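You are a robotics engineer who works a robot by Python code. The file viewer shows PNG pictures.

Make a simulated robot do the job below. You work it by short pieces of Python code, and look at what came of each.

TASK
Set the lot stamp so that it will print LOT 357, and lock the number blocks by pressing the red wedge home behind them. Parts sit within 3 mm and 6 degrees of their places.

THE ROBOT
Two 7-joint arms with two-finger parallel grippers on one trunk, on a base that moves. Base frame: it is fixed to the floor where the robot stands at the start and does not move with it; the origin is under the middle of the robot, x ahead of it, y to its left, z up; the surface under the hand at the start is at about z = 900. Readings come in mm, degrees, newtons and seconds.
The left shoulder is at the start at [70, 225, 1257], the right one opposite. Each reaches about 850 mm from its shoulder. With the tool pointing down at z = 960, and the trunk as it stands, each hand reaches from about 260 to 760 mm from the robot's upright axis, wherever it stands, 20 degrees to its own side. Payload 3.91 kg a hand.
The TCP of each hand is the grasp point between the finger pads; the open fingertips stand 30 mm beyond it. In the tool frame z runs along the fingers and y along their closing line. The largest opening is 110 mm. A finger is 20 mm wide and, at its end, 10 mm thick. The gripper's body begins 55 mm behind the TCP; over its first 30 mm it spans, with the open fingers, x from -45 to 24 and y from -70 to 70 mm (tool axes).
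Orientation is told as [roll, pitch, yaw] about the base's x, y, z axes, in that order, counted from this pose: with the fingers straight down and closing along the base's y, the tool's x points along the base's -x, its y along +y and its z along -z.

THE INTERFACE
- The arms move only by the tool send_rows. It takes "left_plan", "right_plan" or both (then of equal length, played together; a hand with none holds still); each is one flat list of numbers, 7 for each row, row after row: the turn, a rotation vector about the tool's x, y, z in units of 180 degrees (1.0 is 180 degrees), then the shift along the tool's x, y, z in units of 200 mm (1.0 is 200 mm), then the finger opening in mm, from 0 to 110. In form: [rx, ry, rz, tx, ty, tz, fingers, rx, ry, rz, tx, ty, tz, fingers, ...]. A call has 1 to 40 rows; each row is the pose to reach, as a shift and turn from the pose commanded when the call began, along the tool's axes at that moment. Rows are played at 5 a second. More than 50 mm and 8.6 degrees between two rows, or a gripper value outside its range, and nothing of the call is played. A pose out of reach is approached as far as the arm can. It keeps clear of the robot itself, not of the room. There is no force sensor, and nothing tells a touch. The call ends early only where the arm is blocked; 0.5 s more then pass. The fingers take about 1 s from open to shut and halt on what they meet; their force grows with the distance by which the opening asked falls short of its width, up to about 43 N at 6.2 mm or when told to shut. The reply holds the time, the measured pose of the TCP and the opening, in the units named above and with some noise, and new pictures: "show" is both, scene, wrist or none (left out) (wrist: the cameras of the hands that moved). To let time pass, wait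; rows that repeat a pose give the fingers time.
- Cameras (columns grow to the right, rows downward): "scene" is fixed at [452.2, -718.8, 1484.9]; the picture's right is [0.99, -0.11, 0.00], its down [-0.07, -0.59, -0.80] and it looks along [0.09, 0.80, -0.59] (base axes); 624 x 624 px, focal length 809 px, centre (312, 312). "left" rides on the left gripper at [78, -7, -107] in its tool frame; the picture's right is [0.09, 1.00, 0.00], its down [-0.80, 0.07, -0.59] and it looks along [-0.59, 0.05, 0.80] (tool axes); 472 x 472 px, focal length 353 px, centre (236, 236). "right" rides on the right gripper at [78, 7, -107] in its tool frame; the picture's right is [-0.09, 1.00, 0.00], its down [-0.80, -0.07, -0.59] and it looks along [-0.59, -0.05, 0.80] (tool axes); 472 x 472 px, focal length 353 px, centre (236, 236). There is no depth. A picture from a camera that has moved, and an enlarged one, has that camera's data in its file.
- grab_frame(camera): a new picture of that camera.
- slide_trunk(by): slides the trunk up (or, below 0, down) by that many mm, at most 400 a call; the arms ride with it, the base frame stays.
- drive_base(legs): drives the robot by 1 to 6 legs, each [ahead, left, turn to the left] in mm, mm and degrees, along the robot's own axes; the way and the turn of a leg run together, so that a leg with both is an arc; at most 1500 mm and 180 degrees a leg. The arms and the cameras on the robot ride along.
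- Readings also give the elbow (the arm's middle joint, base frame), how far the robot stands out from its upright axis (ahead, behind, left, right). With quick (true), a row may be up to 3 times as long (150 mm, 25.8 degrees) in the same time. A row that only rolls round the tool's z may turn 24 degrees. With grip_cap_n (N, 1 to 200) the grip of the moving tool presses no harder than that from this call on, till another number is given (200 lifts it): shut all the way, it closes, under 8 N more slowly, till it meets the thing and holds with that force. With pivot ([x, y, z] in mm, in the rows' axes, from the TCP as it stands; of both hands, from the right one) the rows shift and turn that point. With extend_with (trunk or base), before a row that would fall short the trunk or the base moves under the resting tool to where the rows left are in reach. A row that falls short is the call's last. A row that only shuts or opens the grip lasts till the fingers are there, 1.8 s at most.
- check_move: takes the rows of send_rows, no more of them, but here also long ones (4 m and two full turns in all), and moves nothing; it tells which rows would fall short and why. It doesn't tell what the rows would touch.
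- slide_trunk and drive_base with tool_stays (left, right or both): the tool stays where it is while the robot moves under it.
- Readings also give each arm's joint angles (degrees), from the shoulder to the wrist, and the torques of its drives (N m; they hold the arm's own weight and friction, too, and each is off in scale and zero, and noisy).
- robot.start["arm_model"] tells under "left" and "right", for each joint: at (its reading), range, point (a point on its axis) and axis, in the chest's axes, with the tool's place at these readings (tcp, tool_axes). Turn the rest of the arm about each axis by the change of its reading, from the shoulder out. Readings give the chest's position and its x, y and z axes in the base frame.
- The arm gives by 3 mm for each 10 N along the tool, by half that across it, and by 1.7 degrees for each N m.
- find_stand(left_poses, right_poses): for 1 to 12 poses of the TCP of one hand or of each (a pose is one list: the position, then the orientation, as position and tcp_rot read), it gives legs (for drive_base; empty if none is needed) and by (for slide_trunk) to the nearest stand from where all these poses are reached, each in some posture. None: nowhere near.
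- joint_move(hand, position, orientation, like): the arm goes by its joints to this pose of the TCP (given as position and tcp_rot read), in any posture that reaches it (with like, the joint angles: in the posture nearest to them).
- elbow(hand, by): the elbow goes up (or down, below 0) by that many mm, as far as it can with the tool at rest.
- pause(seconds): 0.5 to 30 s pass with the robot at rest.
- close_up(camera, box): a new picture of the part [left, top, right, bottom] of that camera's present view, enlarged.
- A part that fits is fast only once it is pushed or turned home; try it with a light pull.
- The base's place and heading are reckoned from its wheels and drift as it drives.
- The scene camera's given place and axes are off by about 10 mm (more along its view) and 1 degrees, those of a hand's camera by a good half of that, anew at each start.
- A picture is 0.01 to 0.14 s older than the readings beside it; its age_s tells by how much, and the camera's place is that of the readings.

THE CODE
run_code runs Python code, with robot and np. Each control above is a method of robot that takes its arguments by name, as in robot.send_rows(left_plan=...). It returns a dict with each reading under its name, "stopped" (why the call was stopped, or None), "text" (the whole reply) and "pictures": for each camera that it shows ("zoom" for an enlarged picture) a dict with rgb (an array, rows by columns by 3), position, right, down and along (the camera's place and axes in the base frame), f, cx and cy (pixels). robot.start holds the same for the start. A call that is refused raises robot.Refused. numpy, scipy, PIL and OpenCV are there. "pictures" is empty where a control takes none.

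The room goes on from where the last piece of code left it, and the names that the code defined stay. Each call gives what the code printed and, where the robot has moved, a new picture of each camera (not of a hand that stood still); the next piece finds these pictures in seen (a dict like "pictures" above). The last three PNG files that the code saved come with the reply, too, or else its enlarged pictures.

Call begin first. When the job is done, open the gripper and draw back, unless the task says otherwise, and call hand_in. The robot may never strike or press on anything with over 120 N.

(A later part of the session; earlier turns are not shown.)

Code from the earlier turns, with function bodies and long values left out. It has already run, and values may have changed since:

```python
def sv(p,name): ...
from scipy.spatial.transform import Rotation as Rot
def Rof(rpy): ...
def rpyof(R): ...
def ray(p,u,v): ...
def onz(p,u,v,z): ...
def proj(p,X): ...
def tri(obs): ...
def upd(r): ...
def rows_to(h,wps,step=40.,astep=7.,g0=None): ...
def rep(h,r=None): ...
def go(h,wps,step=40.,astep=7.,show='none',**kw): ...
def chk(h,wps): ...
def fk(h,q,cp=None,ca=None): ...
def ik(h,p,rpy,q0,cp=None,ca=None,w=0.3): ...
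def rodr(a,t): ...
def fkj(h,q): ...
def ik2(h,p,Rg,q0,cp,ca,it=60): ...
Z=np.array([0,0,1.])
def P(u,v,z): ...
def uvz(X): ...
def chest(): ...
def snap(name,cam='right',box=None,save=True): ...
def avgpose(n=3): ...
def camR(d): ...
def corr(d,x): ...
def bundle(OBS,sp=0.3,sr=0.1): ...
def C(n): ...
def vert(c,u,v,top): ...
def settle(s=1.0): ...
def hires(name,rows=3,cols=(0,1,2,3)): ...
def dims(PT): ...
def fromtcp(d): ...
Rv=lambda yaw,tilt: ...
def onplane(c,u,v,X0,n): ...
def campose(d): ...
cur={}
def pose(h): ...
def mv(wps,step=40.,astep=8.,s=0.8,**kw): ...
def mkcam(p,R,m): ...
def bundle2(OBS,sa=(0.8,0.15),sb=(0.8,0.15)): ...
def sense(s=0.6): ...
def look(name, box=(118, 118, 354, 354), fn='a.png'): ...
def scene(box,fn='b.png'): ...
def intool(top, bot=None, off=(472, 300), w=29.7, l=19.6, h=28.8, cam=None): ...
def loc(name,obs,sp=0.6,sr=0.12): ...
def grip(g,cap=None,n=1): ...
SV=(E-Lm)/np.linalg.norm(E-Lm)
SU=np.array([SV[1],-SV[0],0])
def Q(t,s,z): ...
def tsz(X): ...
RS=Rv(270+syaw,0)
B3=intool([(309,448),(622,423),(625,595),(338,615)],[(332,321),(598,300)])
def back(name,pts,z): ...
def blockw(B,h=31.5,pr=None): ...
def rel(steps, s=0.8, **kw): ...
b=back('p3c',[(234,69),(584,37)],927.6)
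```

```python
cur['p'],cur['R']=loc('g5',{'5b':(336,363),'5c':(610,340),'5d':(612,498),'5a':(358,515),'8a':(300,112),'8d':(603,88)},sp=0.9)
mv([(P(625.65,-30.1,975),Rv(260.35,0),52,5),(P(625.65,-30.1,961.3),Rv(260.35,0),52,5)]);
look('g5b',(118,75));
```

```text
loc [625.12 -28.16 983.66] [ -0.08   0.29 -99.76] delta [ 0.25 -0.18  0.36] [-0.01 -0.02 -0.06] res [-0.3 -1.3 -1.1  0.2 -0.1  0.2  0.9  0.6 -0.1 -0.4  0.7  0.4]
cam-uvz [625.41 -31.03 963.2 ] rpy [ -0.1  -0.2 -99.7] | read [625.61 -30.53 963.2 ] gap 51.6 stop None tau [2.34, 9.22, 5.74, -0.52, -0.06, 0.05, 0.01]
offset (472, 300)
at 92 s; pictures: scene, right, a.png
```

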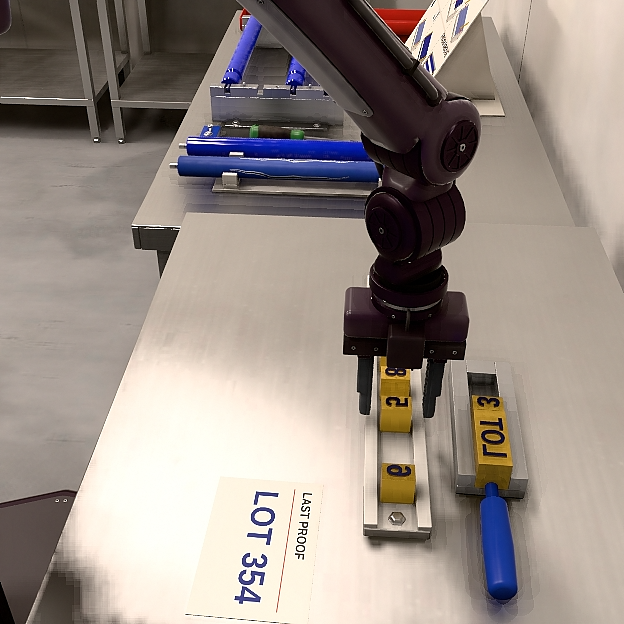

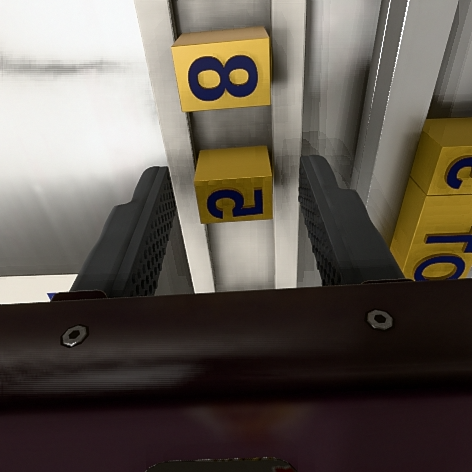

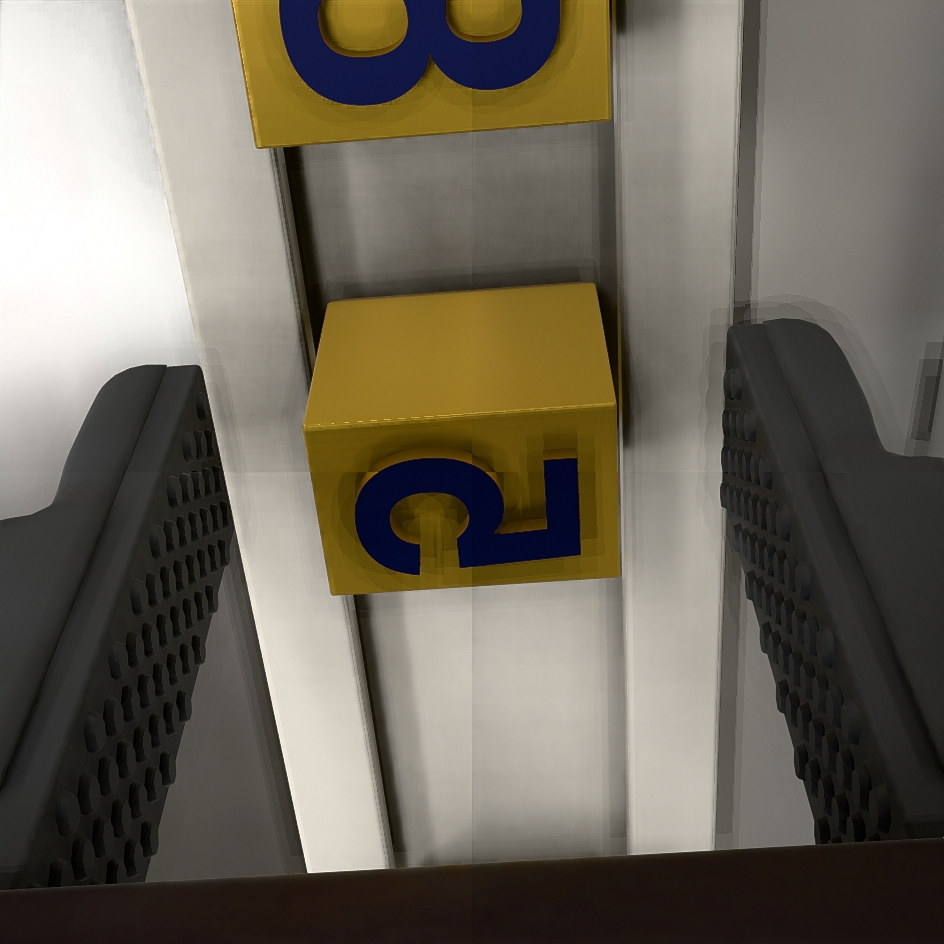

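```python
x=intool([(304,428),(616,403),(620,577),(332,595)],[(327,303),(594,283)])
def center_on(x,want):
    p,R=pose('right');mv([(p+R@(x[:3]-want),R,None,2)])
center_on(x,np.array([-3.3,0,17.3]))
grip(0,22,3)
p,R=pose('right')
mv([(p+Z*12,R,None,4),(p+Z*55,R,None,16)]);
mv([(Q(0,39,1015),RS,None,30),(Q(0,39,997),RS,None,10)]);print(tsz(cur['p']))
look('p5',(118,0));scene([440,330,540,430]);
```

```text
block top centre in tool [-1.91 -0.38 18.21] rot [ 0.12  0.37 -0.11] res [-0.5 -0.9  0.4  1.1 -0.1 -1.   0.1  0.6  0.1  0.5  0.  -0.2  0.1  0.4]
cam-uvz [624.72 -29.42 961.3 ] rpy [ -0.2  -0.2 -99.7] | read [624.92 -28.92 961.3 ] gap 51.6 stop None tau [2.51, 9.18, 5.15, -0.44, 0.01, 0.07, -0.02]
gap 29.7 None read [624.78 -28.74 961.3 ] [-0.2, -0.2, -99.7]
cam-uvz [ 625.42  -28.79 1015.8 ] rpy [ -0.2  -0.2 -99.7] | read [ 625.62  -28.29 1015.8 ] gap 29.7 stop None tau [1.65, 7.61, 6.54, -0.74, -0.02, 0.06, 0.0]
cam-uvz [716.62   1.61 998.1 ] rpy [   0.4    0.  -101.8] | read [716.82   2.11 998.1 ] gap 29.7 stop None tau [5.88, 8.92, 6.63, -1.17, 0.0, 0.0, 0.0]
[ -0.7   38.93 998.1 ]
offset (472, 0)
at 101 s; pictures: scene, right, a.png, b.png
```

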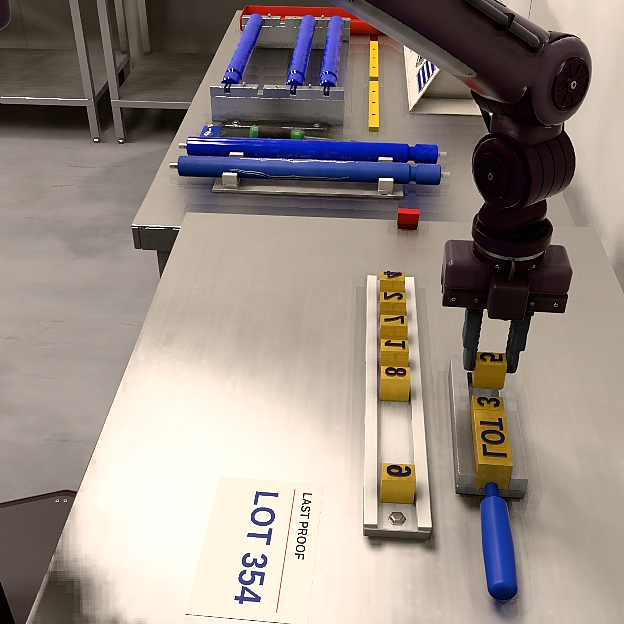

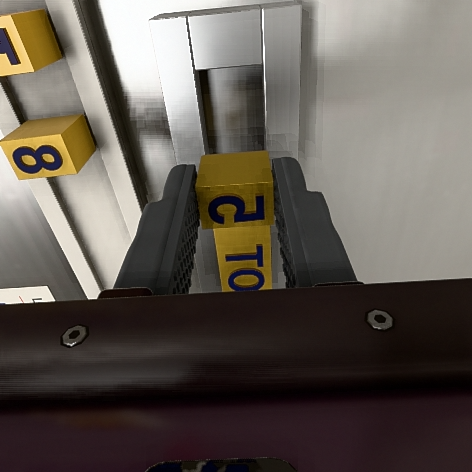

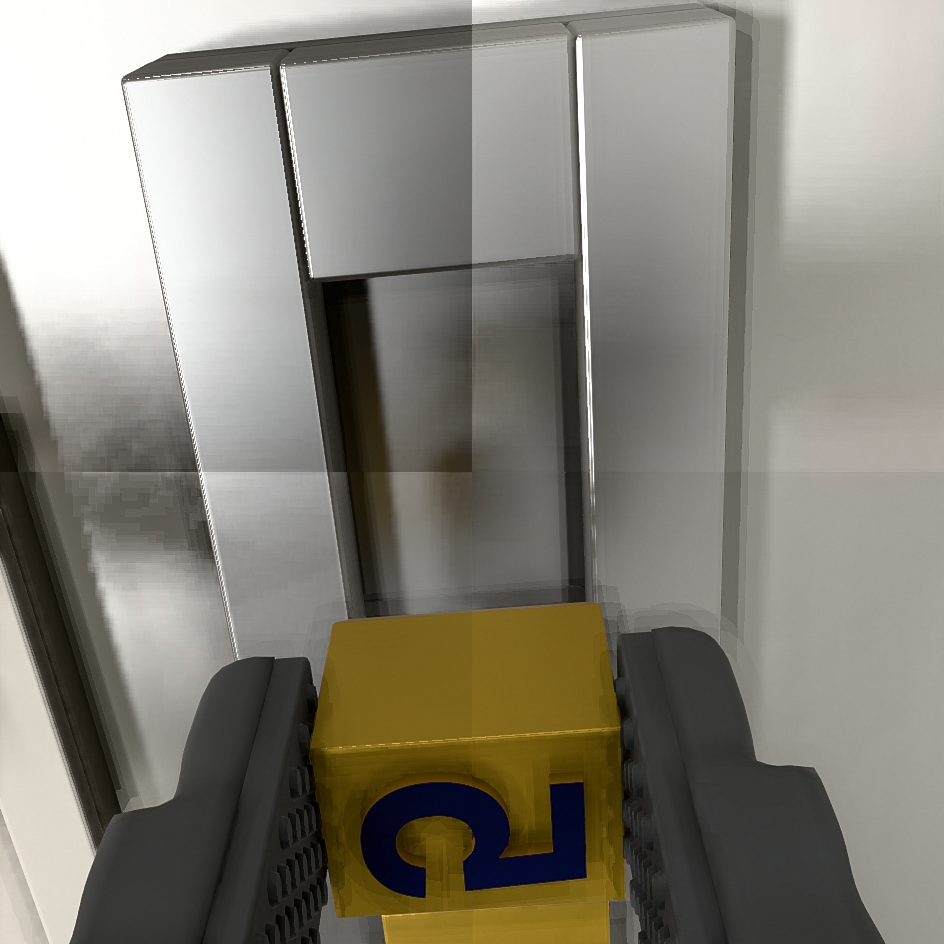

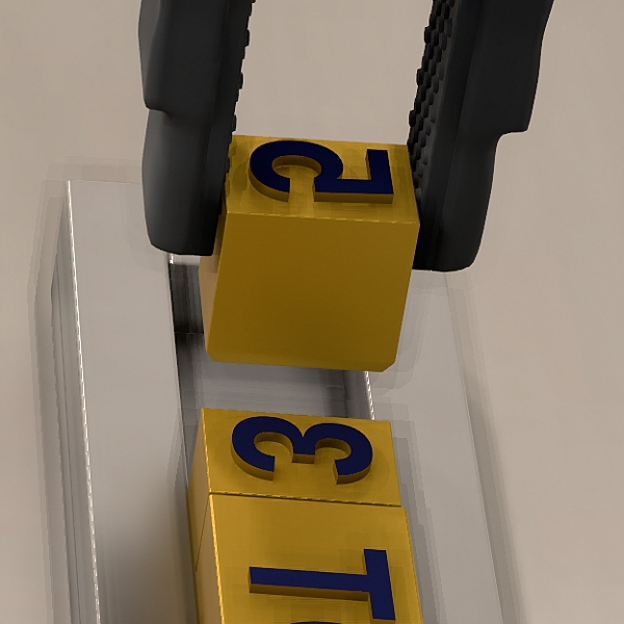

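```python
B5=intool([(309,751),(622,726),(625,898),(337,918)],[(332,623),(598,602)],off=(472,0))
b=back('p5',[(310,281),(581,257),(349,615),(595,598)],927.6);print(b);tc=b[:,0].mean();ds=b[:2,1].mean()-76.0;print(tc,ds)
RB=RS@Rot.from_rotvec(np.radians([-0.1,-0.1,0.1])).as_matrix()
mv([(Q(tc,38+ds,979.3),RB,None,5)]);blockw(B5)
look('p5b',(118,0));scene([440,345,540,445]);
```

```text
block top centre in tool [-3.58  0.02 16.68] rot [ 0.16  0.34 -0.26] res [-0.5 -0.4 -0.   0.9  0.5 -0.7  0.2 -0.5 -0.7  0.5  0.5  0.2  0.2  0.3]
[[-15.3   75.53 927.6 ]
 [ 15.25  75.5  927.6 ]
 [-16.2   35.5  927.6 ]
 [ 15.66  35.14 927.6 ]]
-0.1439465251251275 -0.4877231053299056
cam-uvz [716.84  -0.79 979.2 ] rpy [  -0.2   -0.1 -101.7] | read [717.04  -0.29 979.2 ] gap 29.7 stop None tau [6.14, 9.01, 6.48, -1.23, -0.06, 0.01, -0.02]
block top [ -0.46  32.93 962.53] bottom [ -0.66  33.06 931.03] rot vs slot [ 0.36  0.24 -0.2 ]
offset (472, 0)
at 103 s; pictures: scene, right, a.png, b.png
```

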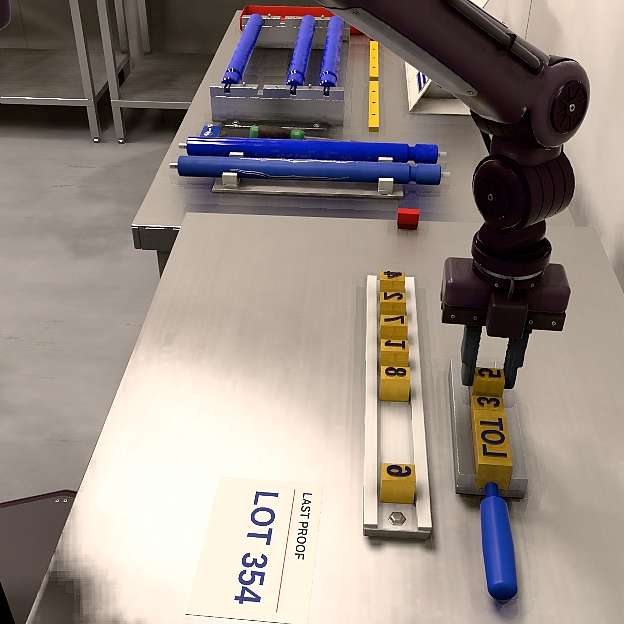

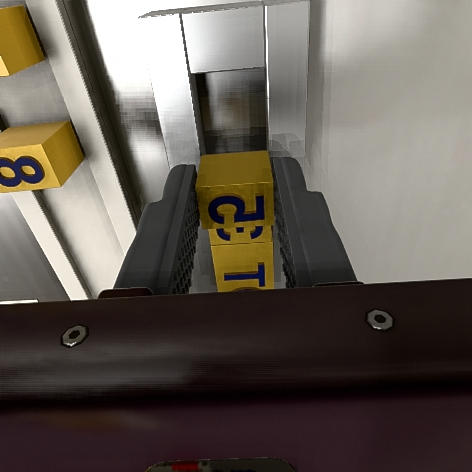

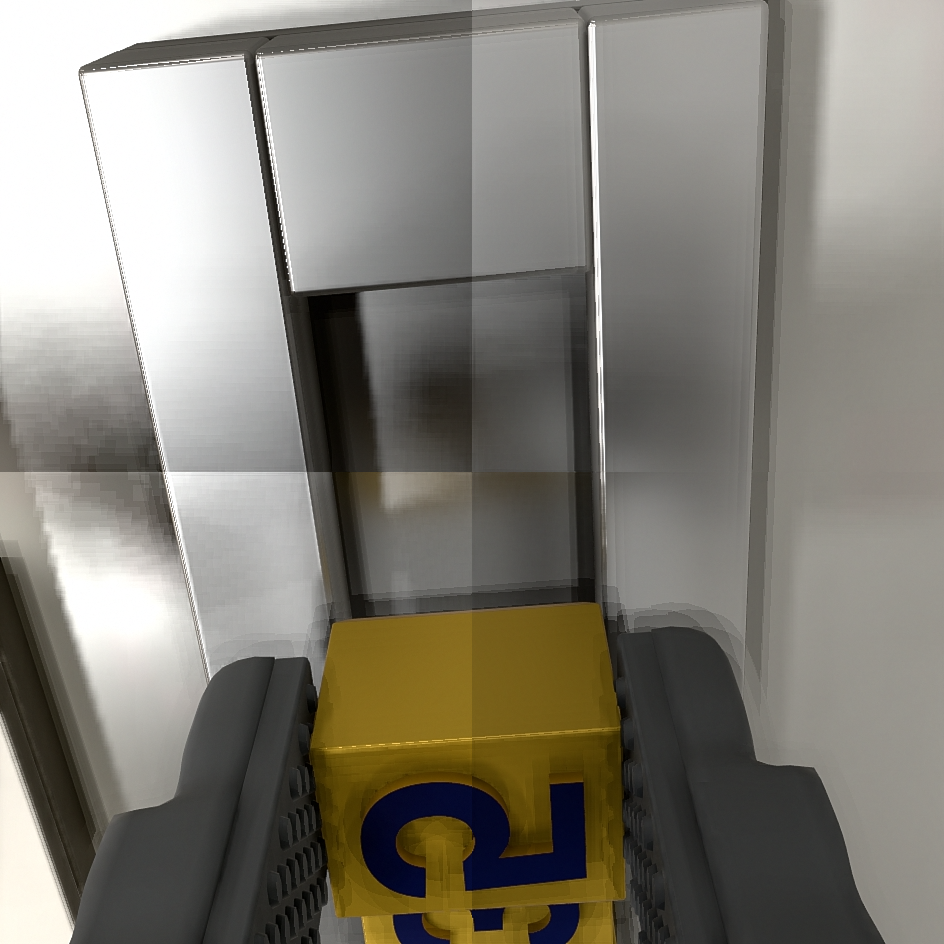

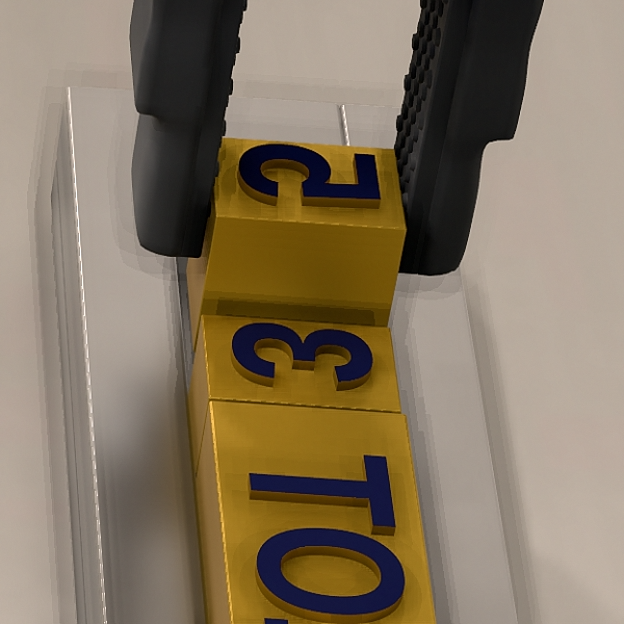

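```python
b=back('p5b',[(290,294),(592,268),(328,615),(605,598)],927.6);print(b);tc=b[:,0].mean();ds=b[:2,1].mean()-76.0;print(tc,ds)
dt=tc-(-0.6)
rel([(dt,0,-1,1.0),(dt,0,-9,1.5),(dt,0,-17.3,1.5)]);blockw(B5)
look('p5c',(118,75));scene([440,345,540,445]);
```

```text
[[-15.68  75.61 927.6 ]
 [ 14.77  75.63 927.6 ]
 [-16.65  41.15 927.6 ]
 [ 15.29  40.73 927.6 ]]
-0.5666857883901142 -0.3810135396125247
cam-uvz [715.4   -0.64 962.1 ] rpy [   0.     0.  -101.8] | read [715.6   -0.14 962.1 ] gap 29.7 stop None tau [6.32, 9.78, 6.28, -1.36, -0.05, -0.01, -0.02]
block top [ -1.86  33.07 945.42] bottom [ -1.95  33.26 913.92] rot vs slot [ 0.16  0.34 -0.1 ]
offset (472, 300)
at 107 s; pictures: scene, right, a.png, b.png
```

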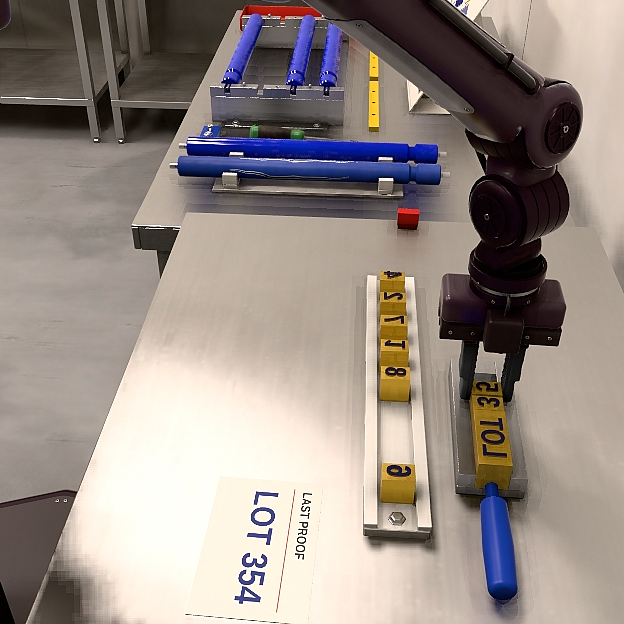

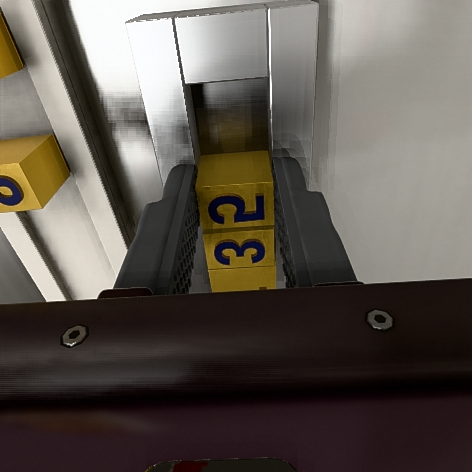

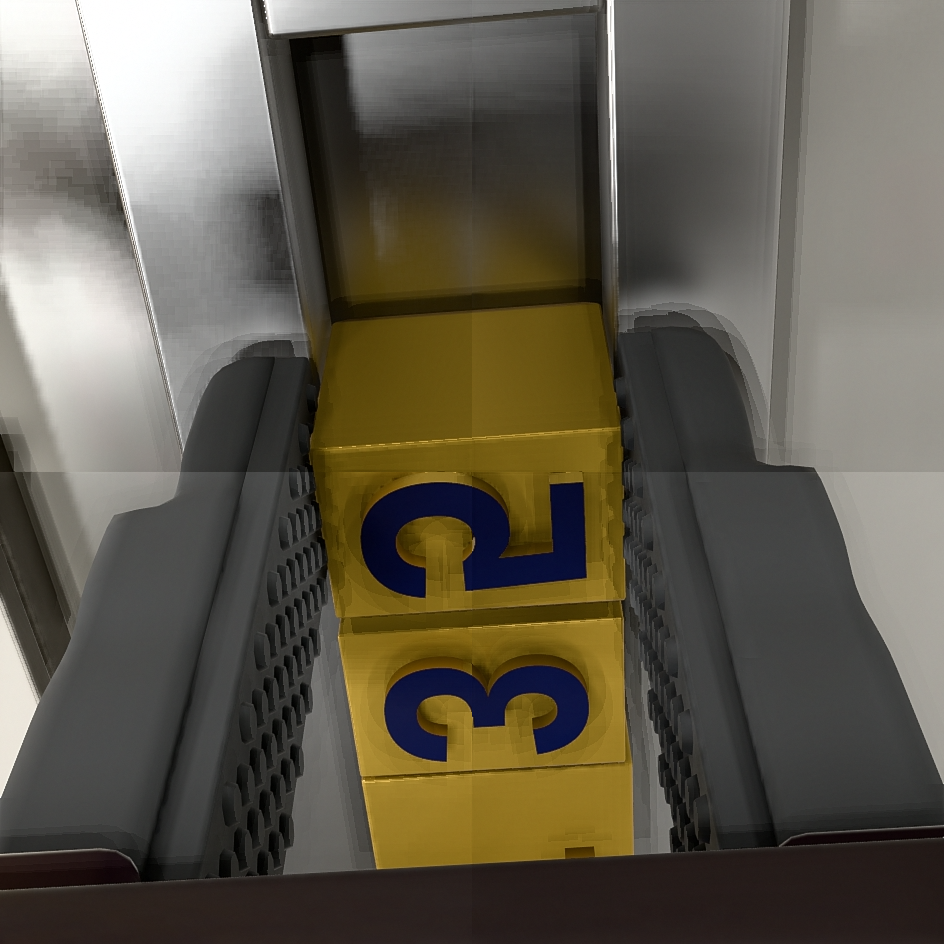

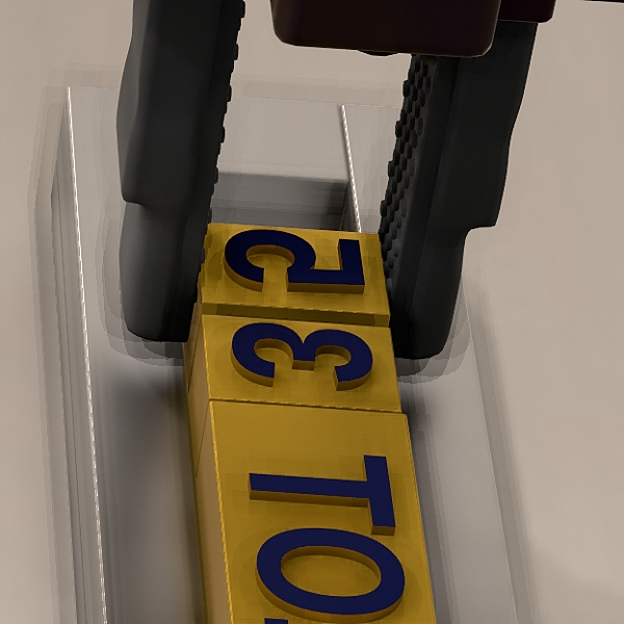

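```python
rel([(0,-3.9,-0.2,1.0),(0,-3.9,-1.3,1.0)]);blockw(B5)
look('p5d',(118,75));scene([440,345,540,445]);
```

```text
cam-uvz [717.25  -4.27 960.9 ] rpy [  -0.1    0.  -101.6] | read [717.45  -3.77 960.9 ] gap 29.7 stop None tau [5.34, 10.89, 5.41, -2.6, -0.2, -0.54, -0.03]
block top [  0.09  29.49 944.22] bottom [ -0.06  29.68 912.72] rot vs slot [ 0.26  0.34 -0.3 ]
offset (472, 300)
at 109 s; pictures: scene, a.png, b.png
```

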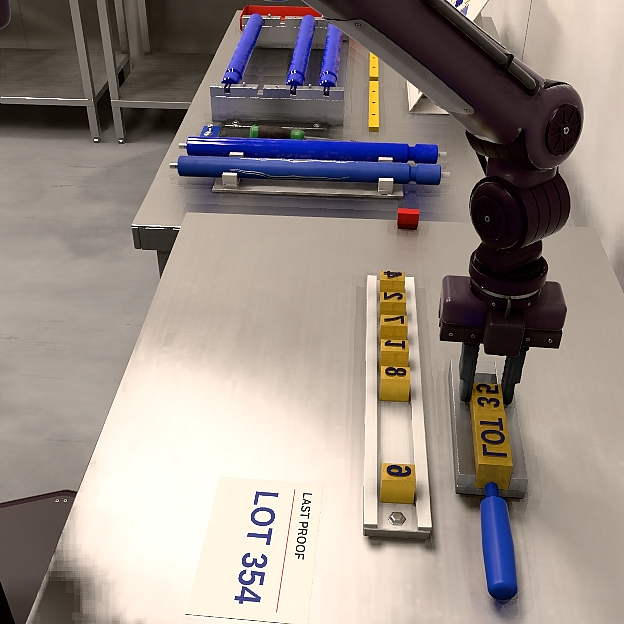

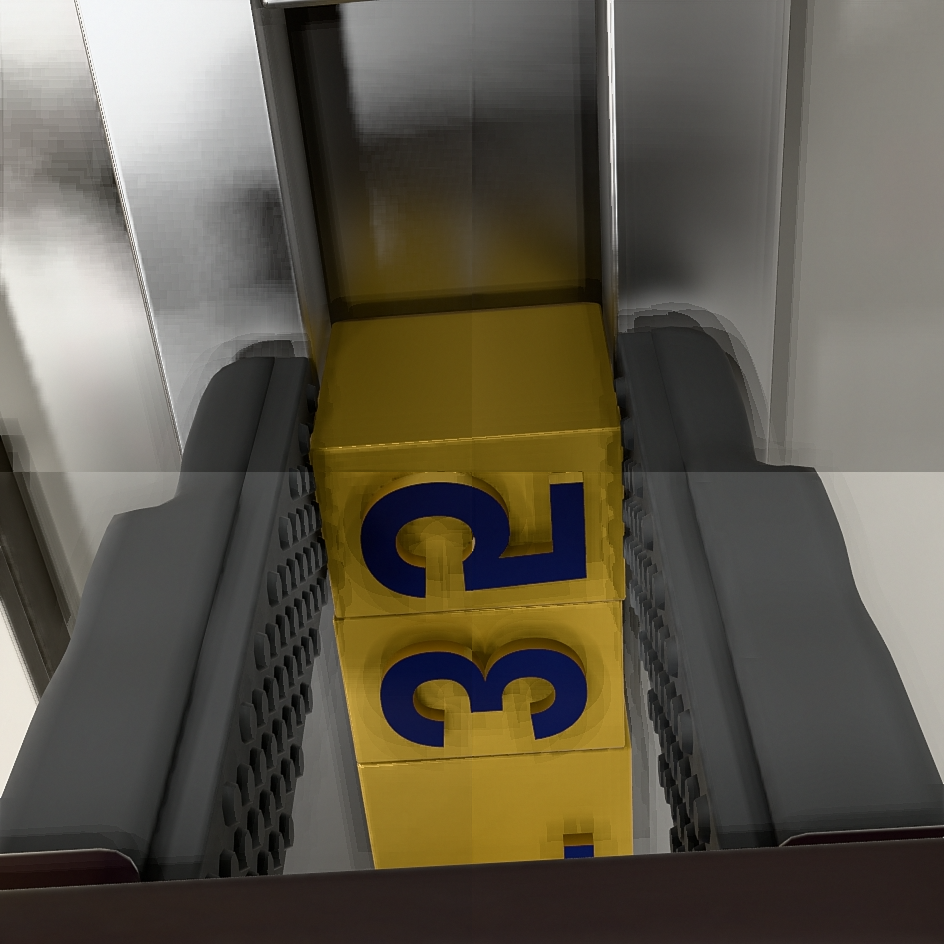

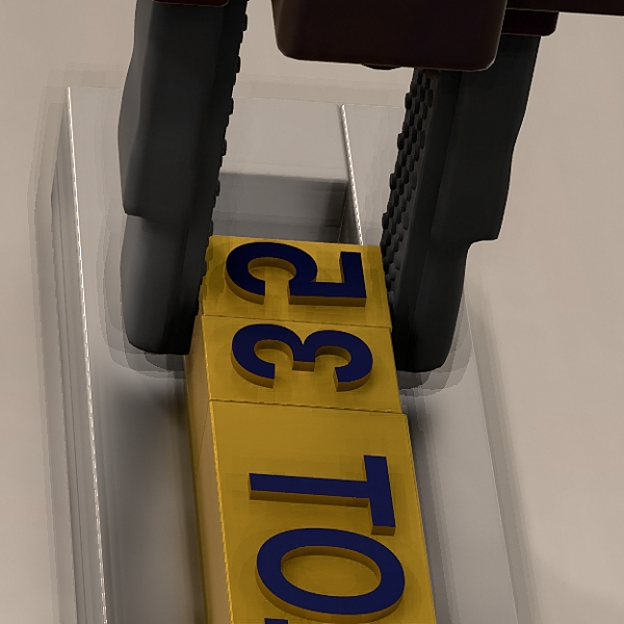

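```python
grip(50,None,2)
rel([(0,0,10,4),(0,0,50,20)]);
scene([440,345,540,445]);
mv([(P(625.15,107.6,1005),Rv(260.35,0),52,30),(P(625.15,107.6,985),Rv(260.35,0),52,10)]);
look('g7',(118,75));
```

```text
gap 49.3 None read [717.63  -3.64 959.3 ] [-0.2, 0.0, -101.5]
cam-uvz [ 717.82   -3.46 1010.1 ] rpy [  -0.2    0.  -101.7] | read [ 718.02   -2.96 1010.1 ] gap 49.3 stop None tau [5.03, 8.18, 6.67, -1.43, -0.07, 0.05, -0.04]
cam-uvz [624.05 107.95 984.3 ] rpy [  0.1  -0.1 -99.9] | read [624.25 108.45 984.3 ] gap 51.7 stop None tau [6.43, 7.71, 6.48, 0.32, -0.01, 0.08, -0.03]
offset (472, 300)
at 116 s; pictures: scene, right, b.png, a.png
```

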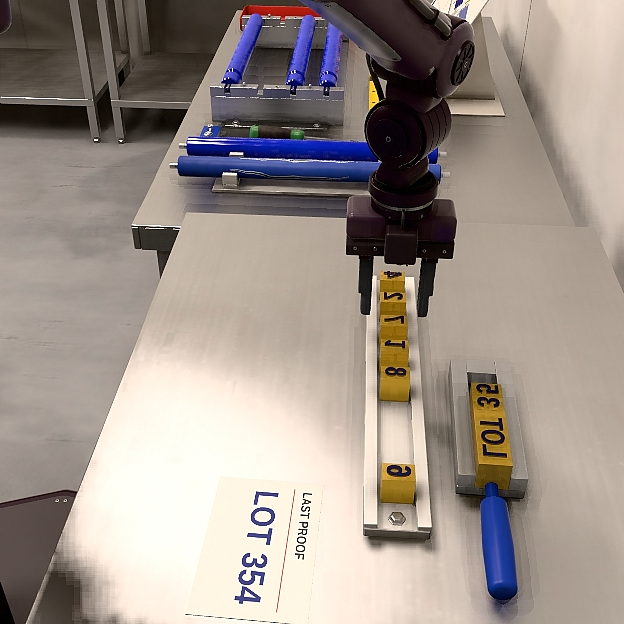

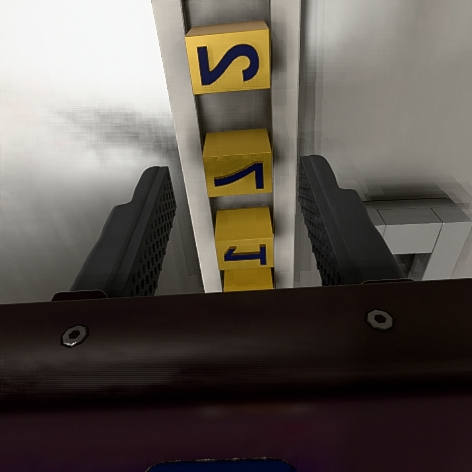

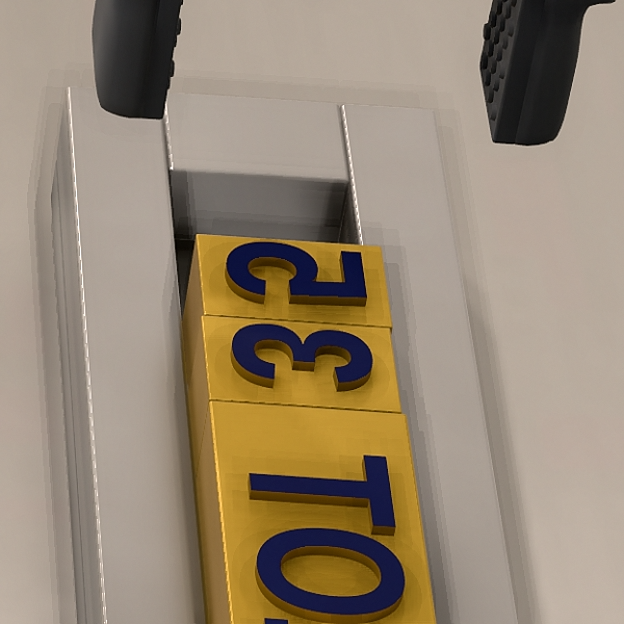

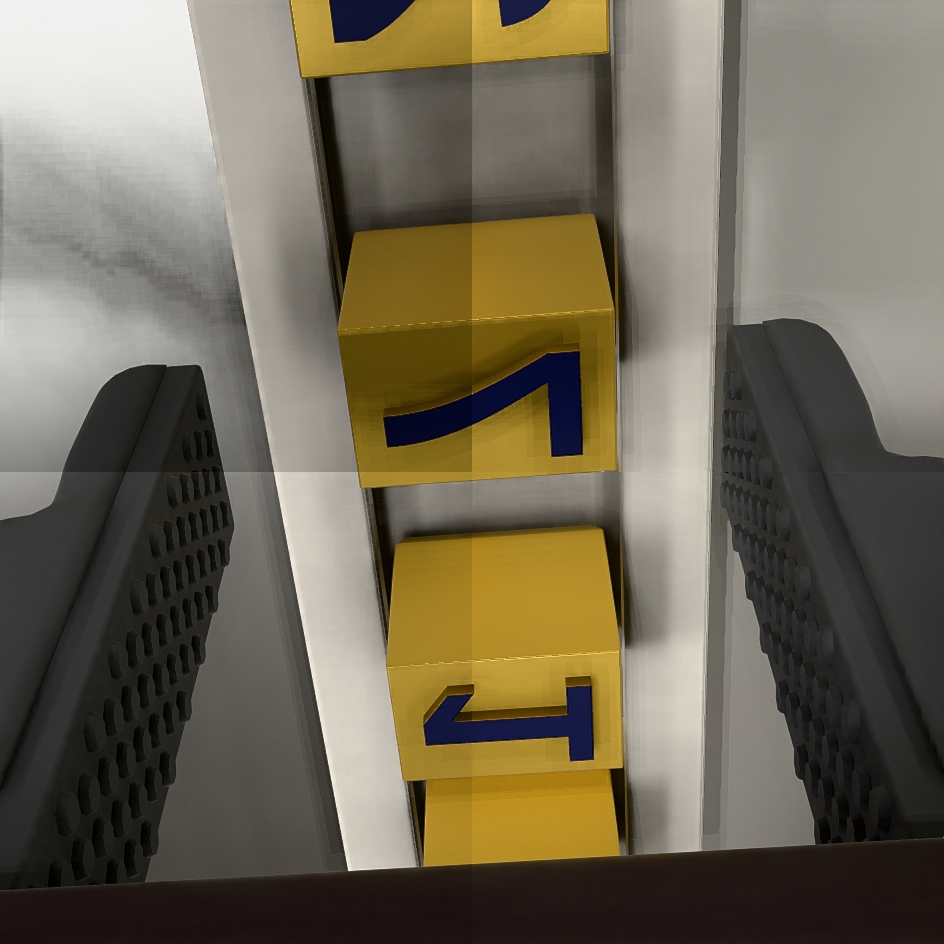

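```python
cur['p'],cur['R']=loc('g7',{'7b':(338,332),'7c':(613,308),'7d':(616,470),'7a':(361,488),'1b':(387,667),'1c':(620,650),'1d':(622,767),'1a':(403,781)},sp=0.9)
mv([(P(625.13,107.6,975),Rv(260.35,0),52,5),(P(625.13,107.6,961.3),Rv(260.35,0),52,5)]);
look('g7b',(118,75));
```

```text
loc [623.87 106.36 984.43] [  0.17  -0.04 -99.91] delta [-0.18 -1.59  0.13] [ 0.04 -0.08 -0.01] res [-1.2  0.   0.2  1.1  0.4  0.9 -0.1 -0.3 -1.2 -4.5 -0.1  0.1  1.   0.3
  0.6 -0.8]
cam-uvz [625.79 108.46 961.2 ] rpy [  0.   -0.2 -99.3] | read [625.99 108.96 961.2 ] gap 51.7 stop None tau [7.1, 7.86, 6.45, 0.49, -0.02, 0.03, -0.01]
offset (472, 300)
at 118 s; pictures: scene, right, a.png
```

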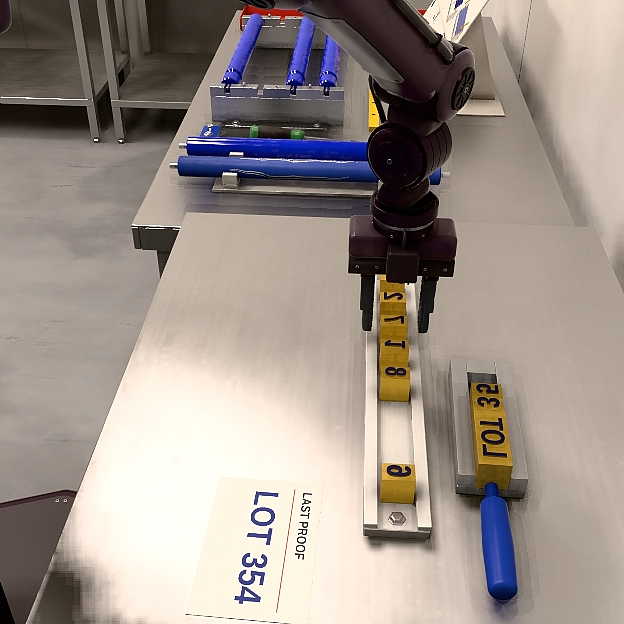

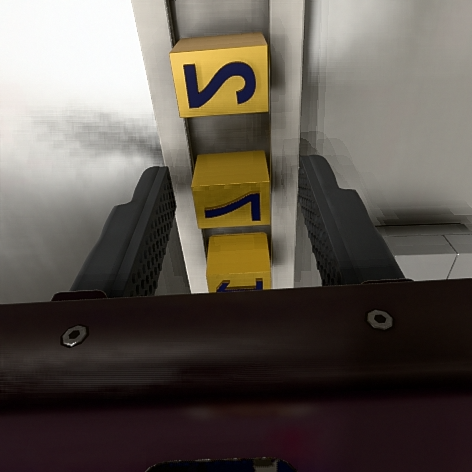

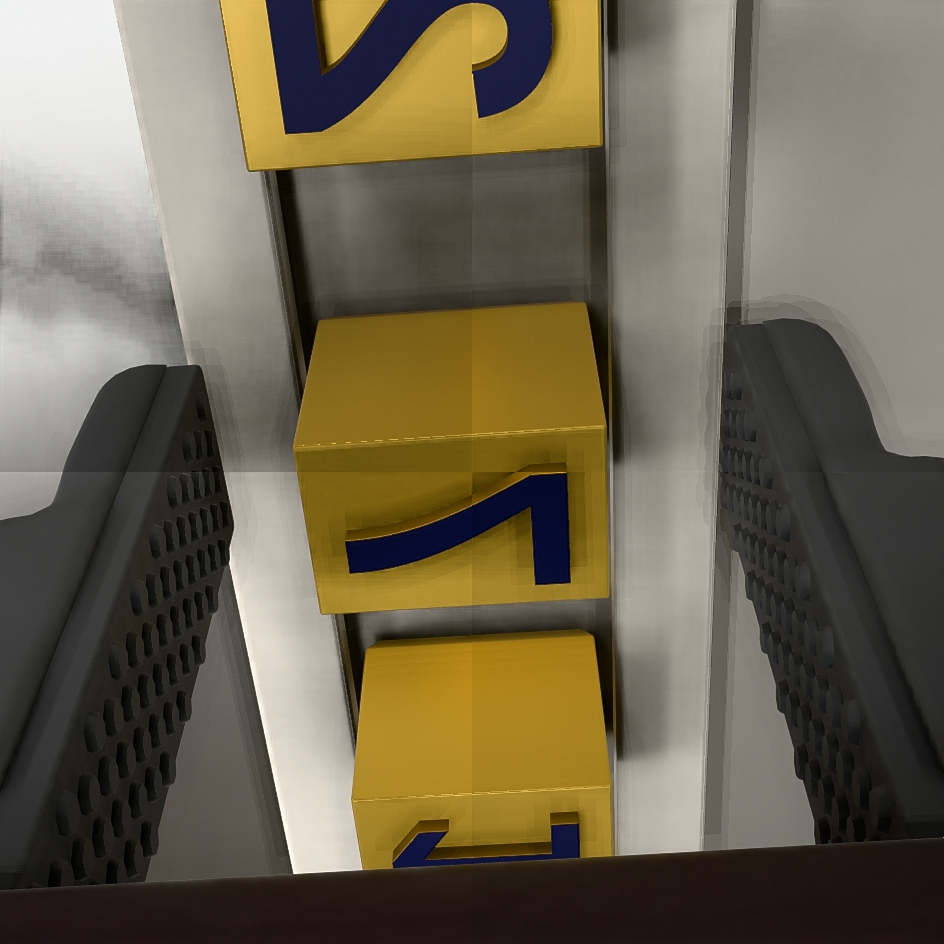

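```python
x=intool([(293,448),(606,425),(609,596),(321,615)],[(318,321),(584,302)])
p,R=pose('right');mv([(p+R@(x[:3]-[-3.4,0,17.2]),R@Rot.from_rotvec([0,0,np.radians(0.3)]).as_matrix(),None,1)])
grip(0,22,3)
p,R=pose('right')
mv([(p+Z*12,R,None,4),(p+Z*55,R,None,16)]);
mv([(Q(0,58,1015),RB,None,30),(Q(0,58,997),RB,None,10)]);print(tsz(cur['p']))
look('p7',(118,0));scene([440,330,540,430]);
```

```text
block top centre in tool [-3.41 -1.55 17.01] rot [0.27 0.23 0.16] res [-0.2 -0.6 -0.2  0.6  0.2  0.   0.4 -0.3 -0.5  0.4  0.3 -0.2  0.3  0.2]
cam-uvz [623.85 108.52 961.1 ] rpy [ -0.1  -0.2 -99.8] | read [624.05 109.02 961.1 ] gap 51.7 stop None tau [6.34, 8.08, 6.35, 0.78, -0.03, 0.08, -0.01]
gap 29.6 None read [625.45 107.44 960.  ] [-0.1, -0.2, -99.8]
cam-uvz [ 624.07  107.85 1016.  ] rpy [  0.   -0.2 -99.8] | read [ 624.27  108.35 1016.  ] gap 29.6 stop None tau [6.39, 7.28, 7.18, 0.1, -0.03, 0.08, -0.04]
cam-uvz [720.49  21.17 998.9 ] rpy [   0.1   -0.2 -101.7] | read [720.69  21.67 998.9 ] gap 29.6 stop None tau [6.85, 10.09, 7.09, -1.25, -0.01, 0.05, -0.01]
[  2.6  58.6 998.9]
offset (472, 0)
at 127 s; pictures: scene, right, a.png, b.png
```

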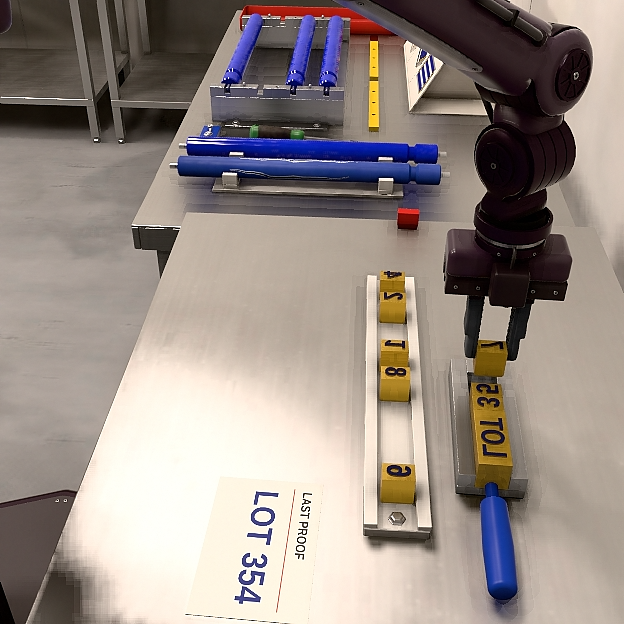

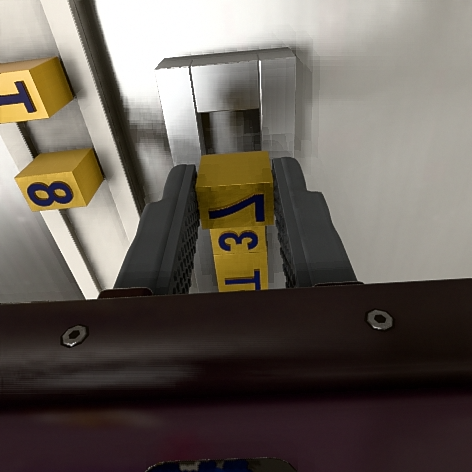

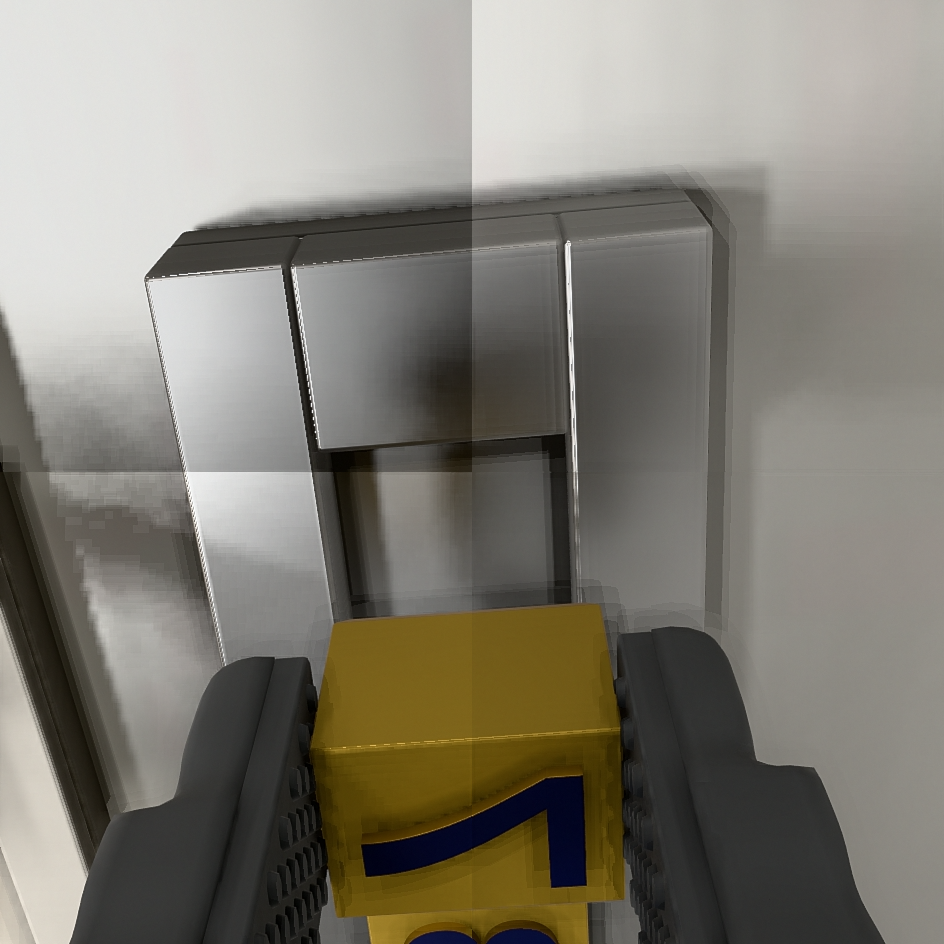

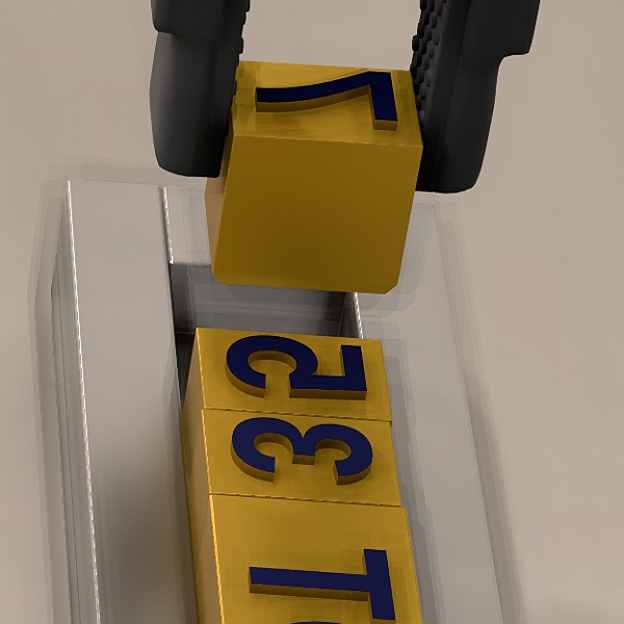

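```python
B7=intool([(309,751),(622,727),(625,898),(337,918)],[(332,623),(598,603)],off=(472,0))
b=back('p7',[(315,451),(569,433),(334,615),(580,598)],927.6);print(b);tc=b[:,0].mean();ds=b[:2,1].mean()-76.0;print(tc,ds)
mv([(Q(tc,58+ds,994),RB,None,3),(Q(tc,58+ds,979.6),RB,None,5)]);blockw(B7)
look('p7b',(118,0));scene([440,345,540,445]);
```

```text
block top centre in tool [-3.67  0.01 16.77] rot [ 0.18  0.35 -0.14] res [-0.2 -0.3  0.   0.6  0.2 -0.2  0.1 -0.5 -0.6  0.6  0.5 -0.1  0.2  0.3]
[[-14.72  75.84 927.6 ]
 [ 16.08  75.53 927.6 ]
 [-15.32  54.67 927.6 ]
 [ 16.71  54.44 927.6 ]]
0.6878609044716879 -0.31565027876018803
cam-uvz [715.75  19.83 978.6 ] rpy [   0.1   -0.2 -101.7] | read [715.95  20.33 978.6 ] gap 29.6 stop None tau [7.01, 10.81, 6.79, -1.15, -0.04, 0.02, -0.03]
block top [ -2.07  53.39 961.84] bottom [ -2.11  53.48 930.34] rot vs slot [ 0.08  0.15 -0.09]
offset (472, 0)
at 129 s; pictures: scene, right, a.png, b.png
```

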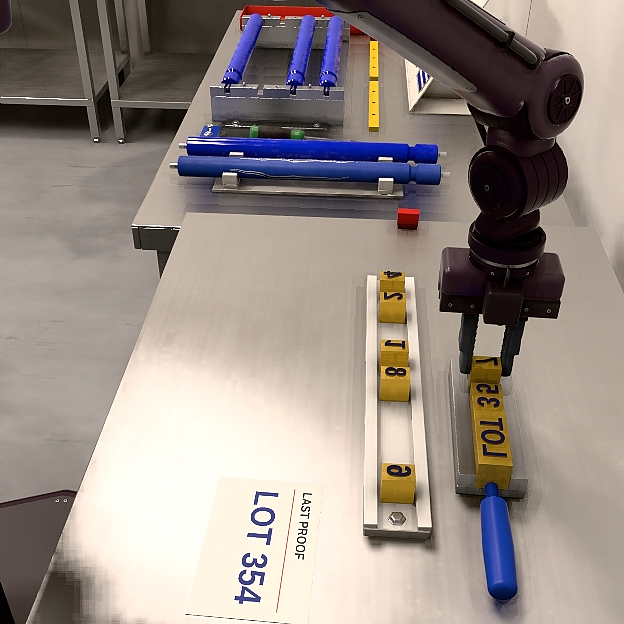

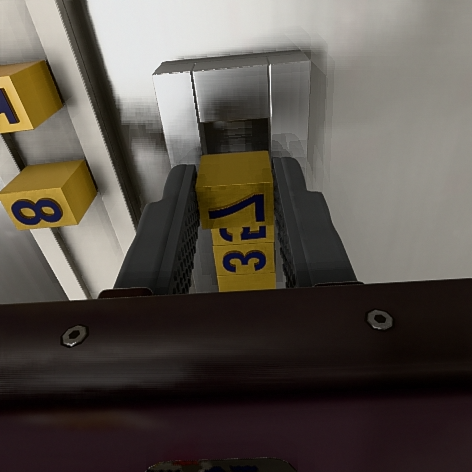

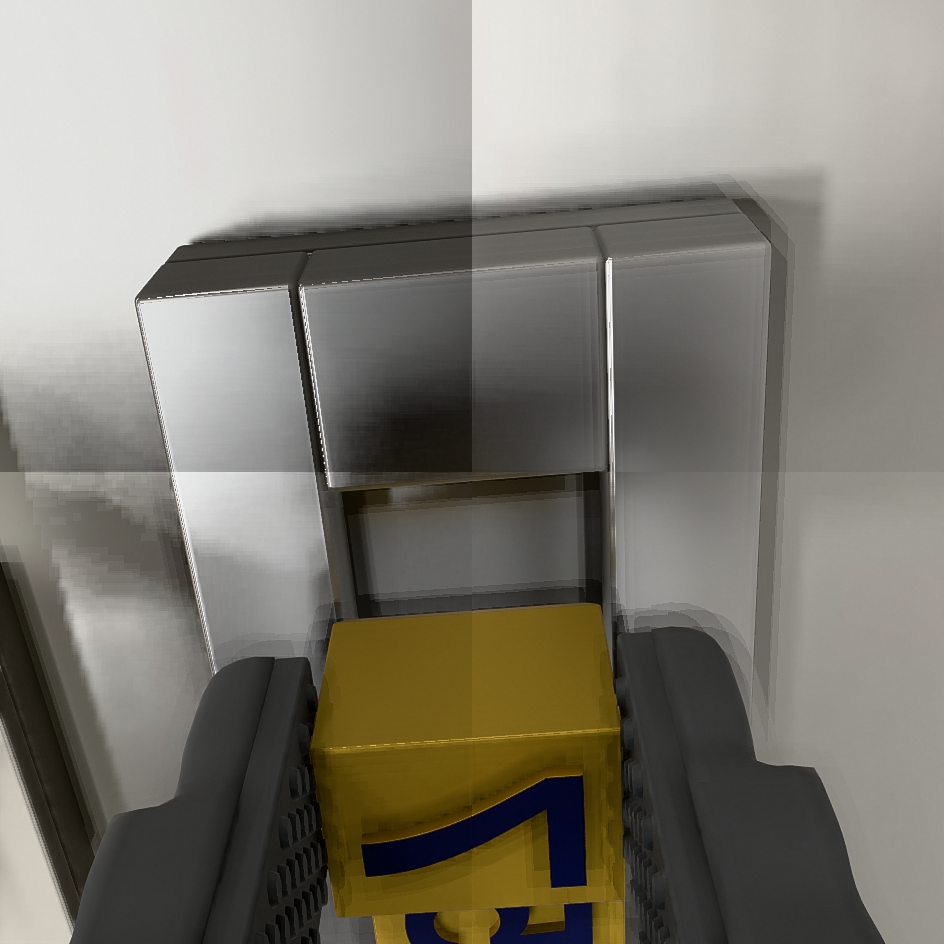

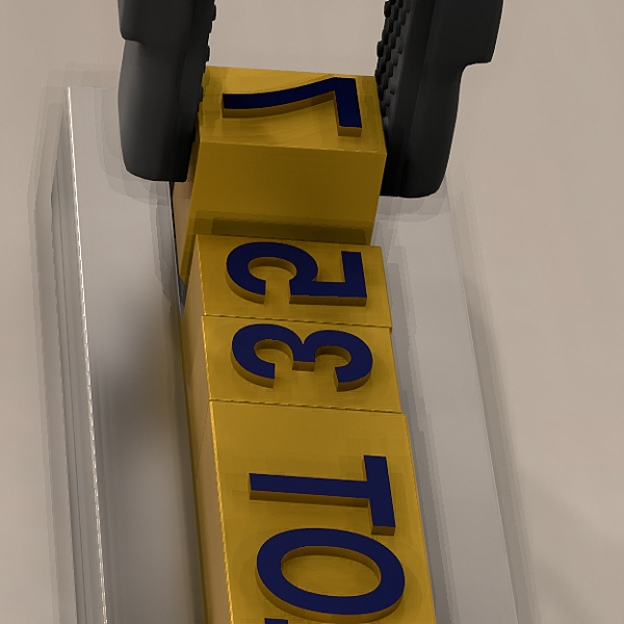

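```python
b=back('p7b',[(325,491),(606,470),(338,615),(614,598)],927.6);print(b);tc=b[:,0].mean();ds=b[:2,1].mean()-76.0;print(tc,ds)
dt=tc-(-2.1);print(dt)
rel([(dt*0.8,0,-1.2,0.7)]);blockw(B7)
look('p7c',(118,0));
```

```text
[[-16.3   76.21 927.6 ]
 [ 14.27  76.05 927.6 ]
 [-16.83  61.85 927.6 ]
 [ 14.86  61.37 927.6 ]]
-1.0008929508507856 0.12861084123784394
1.0991070491492145
cam-uvz [716.63  19.99 977.7 ] rpy [   0.1   -0.2 -101.7] | read [716.83  20.49 977.7 ] gap 29.6 stop None tau [6.79, 11.08, 6.76, -1.04, -0.02, -0.03, -0.01]
block top [ -1.19  53.58 960.94] bottom [ -1.23  53.66 929.44] rot vs slot [ 0.08  0.15 -0.09]
offset (472, 0)
at 131 s; pictures: scene, a.png
```

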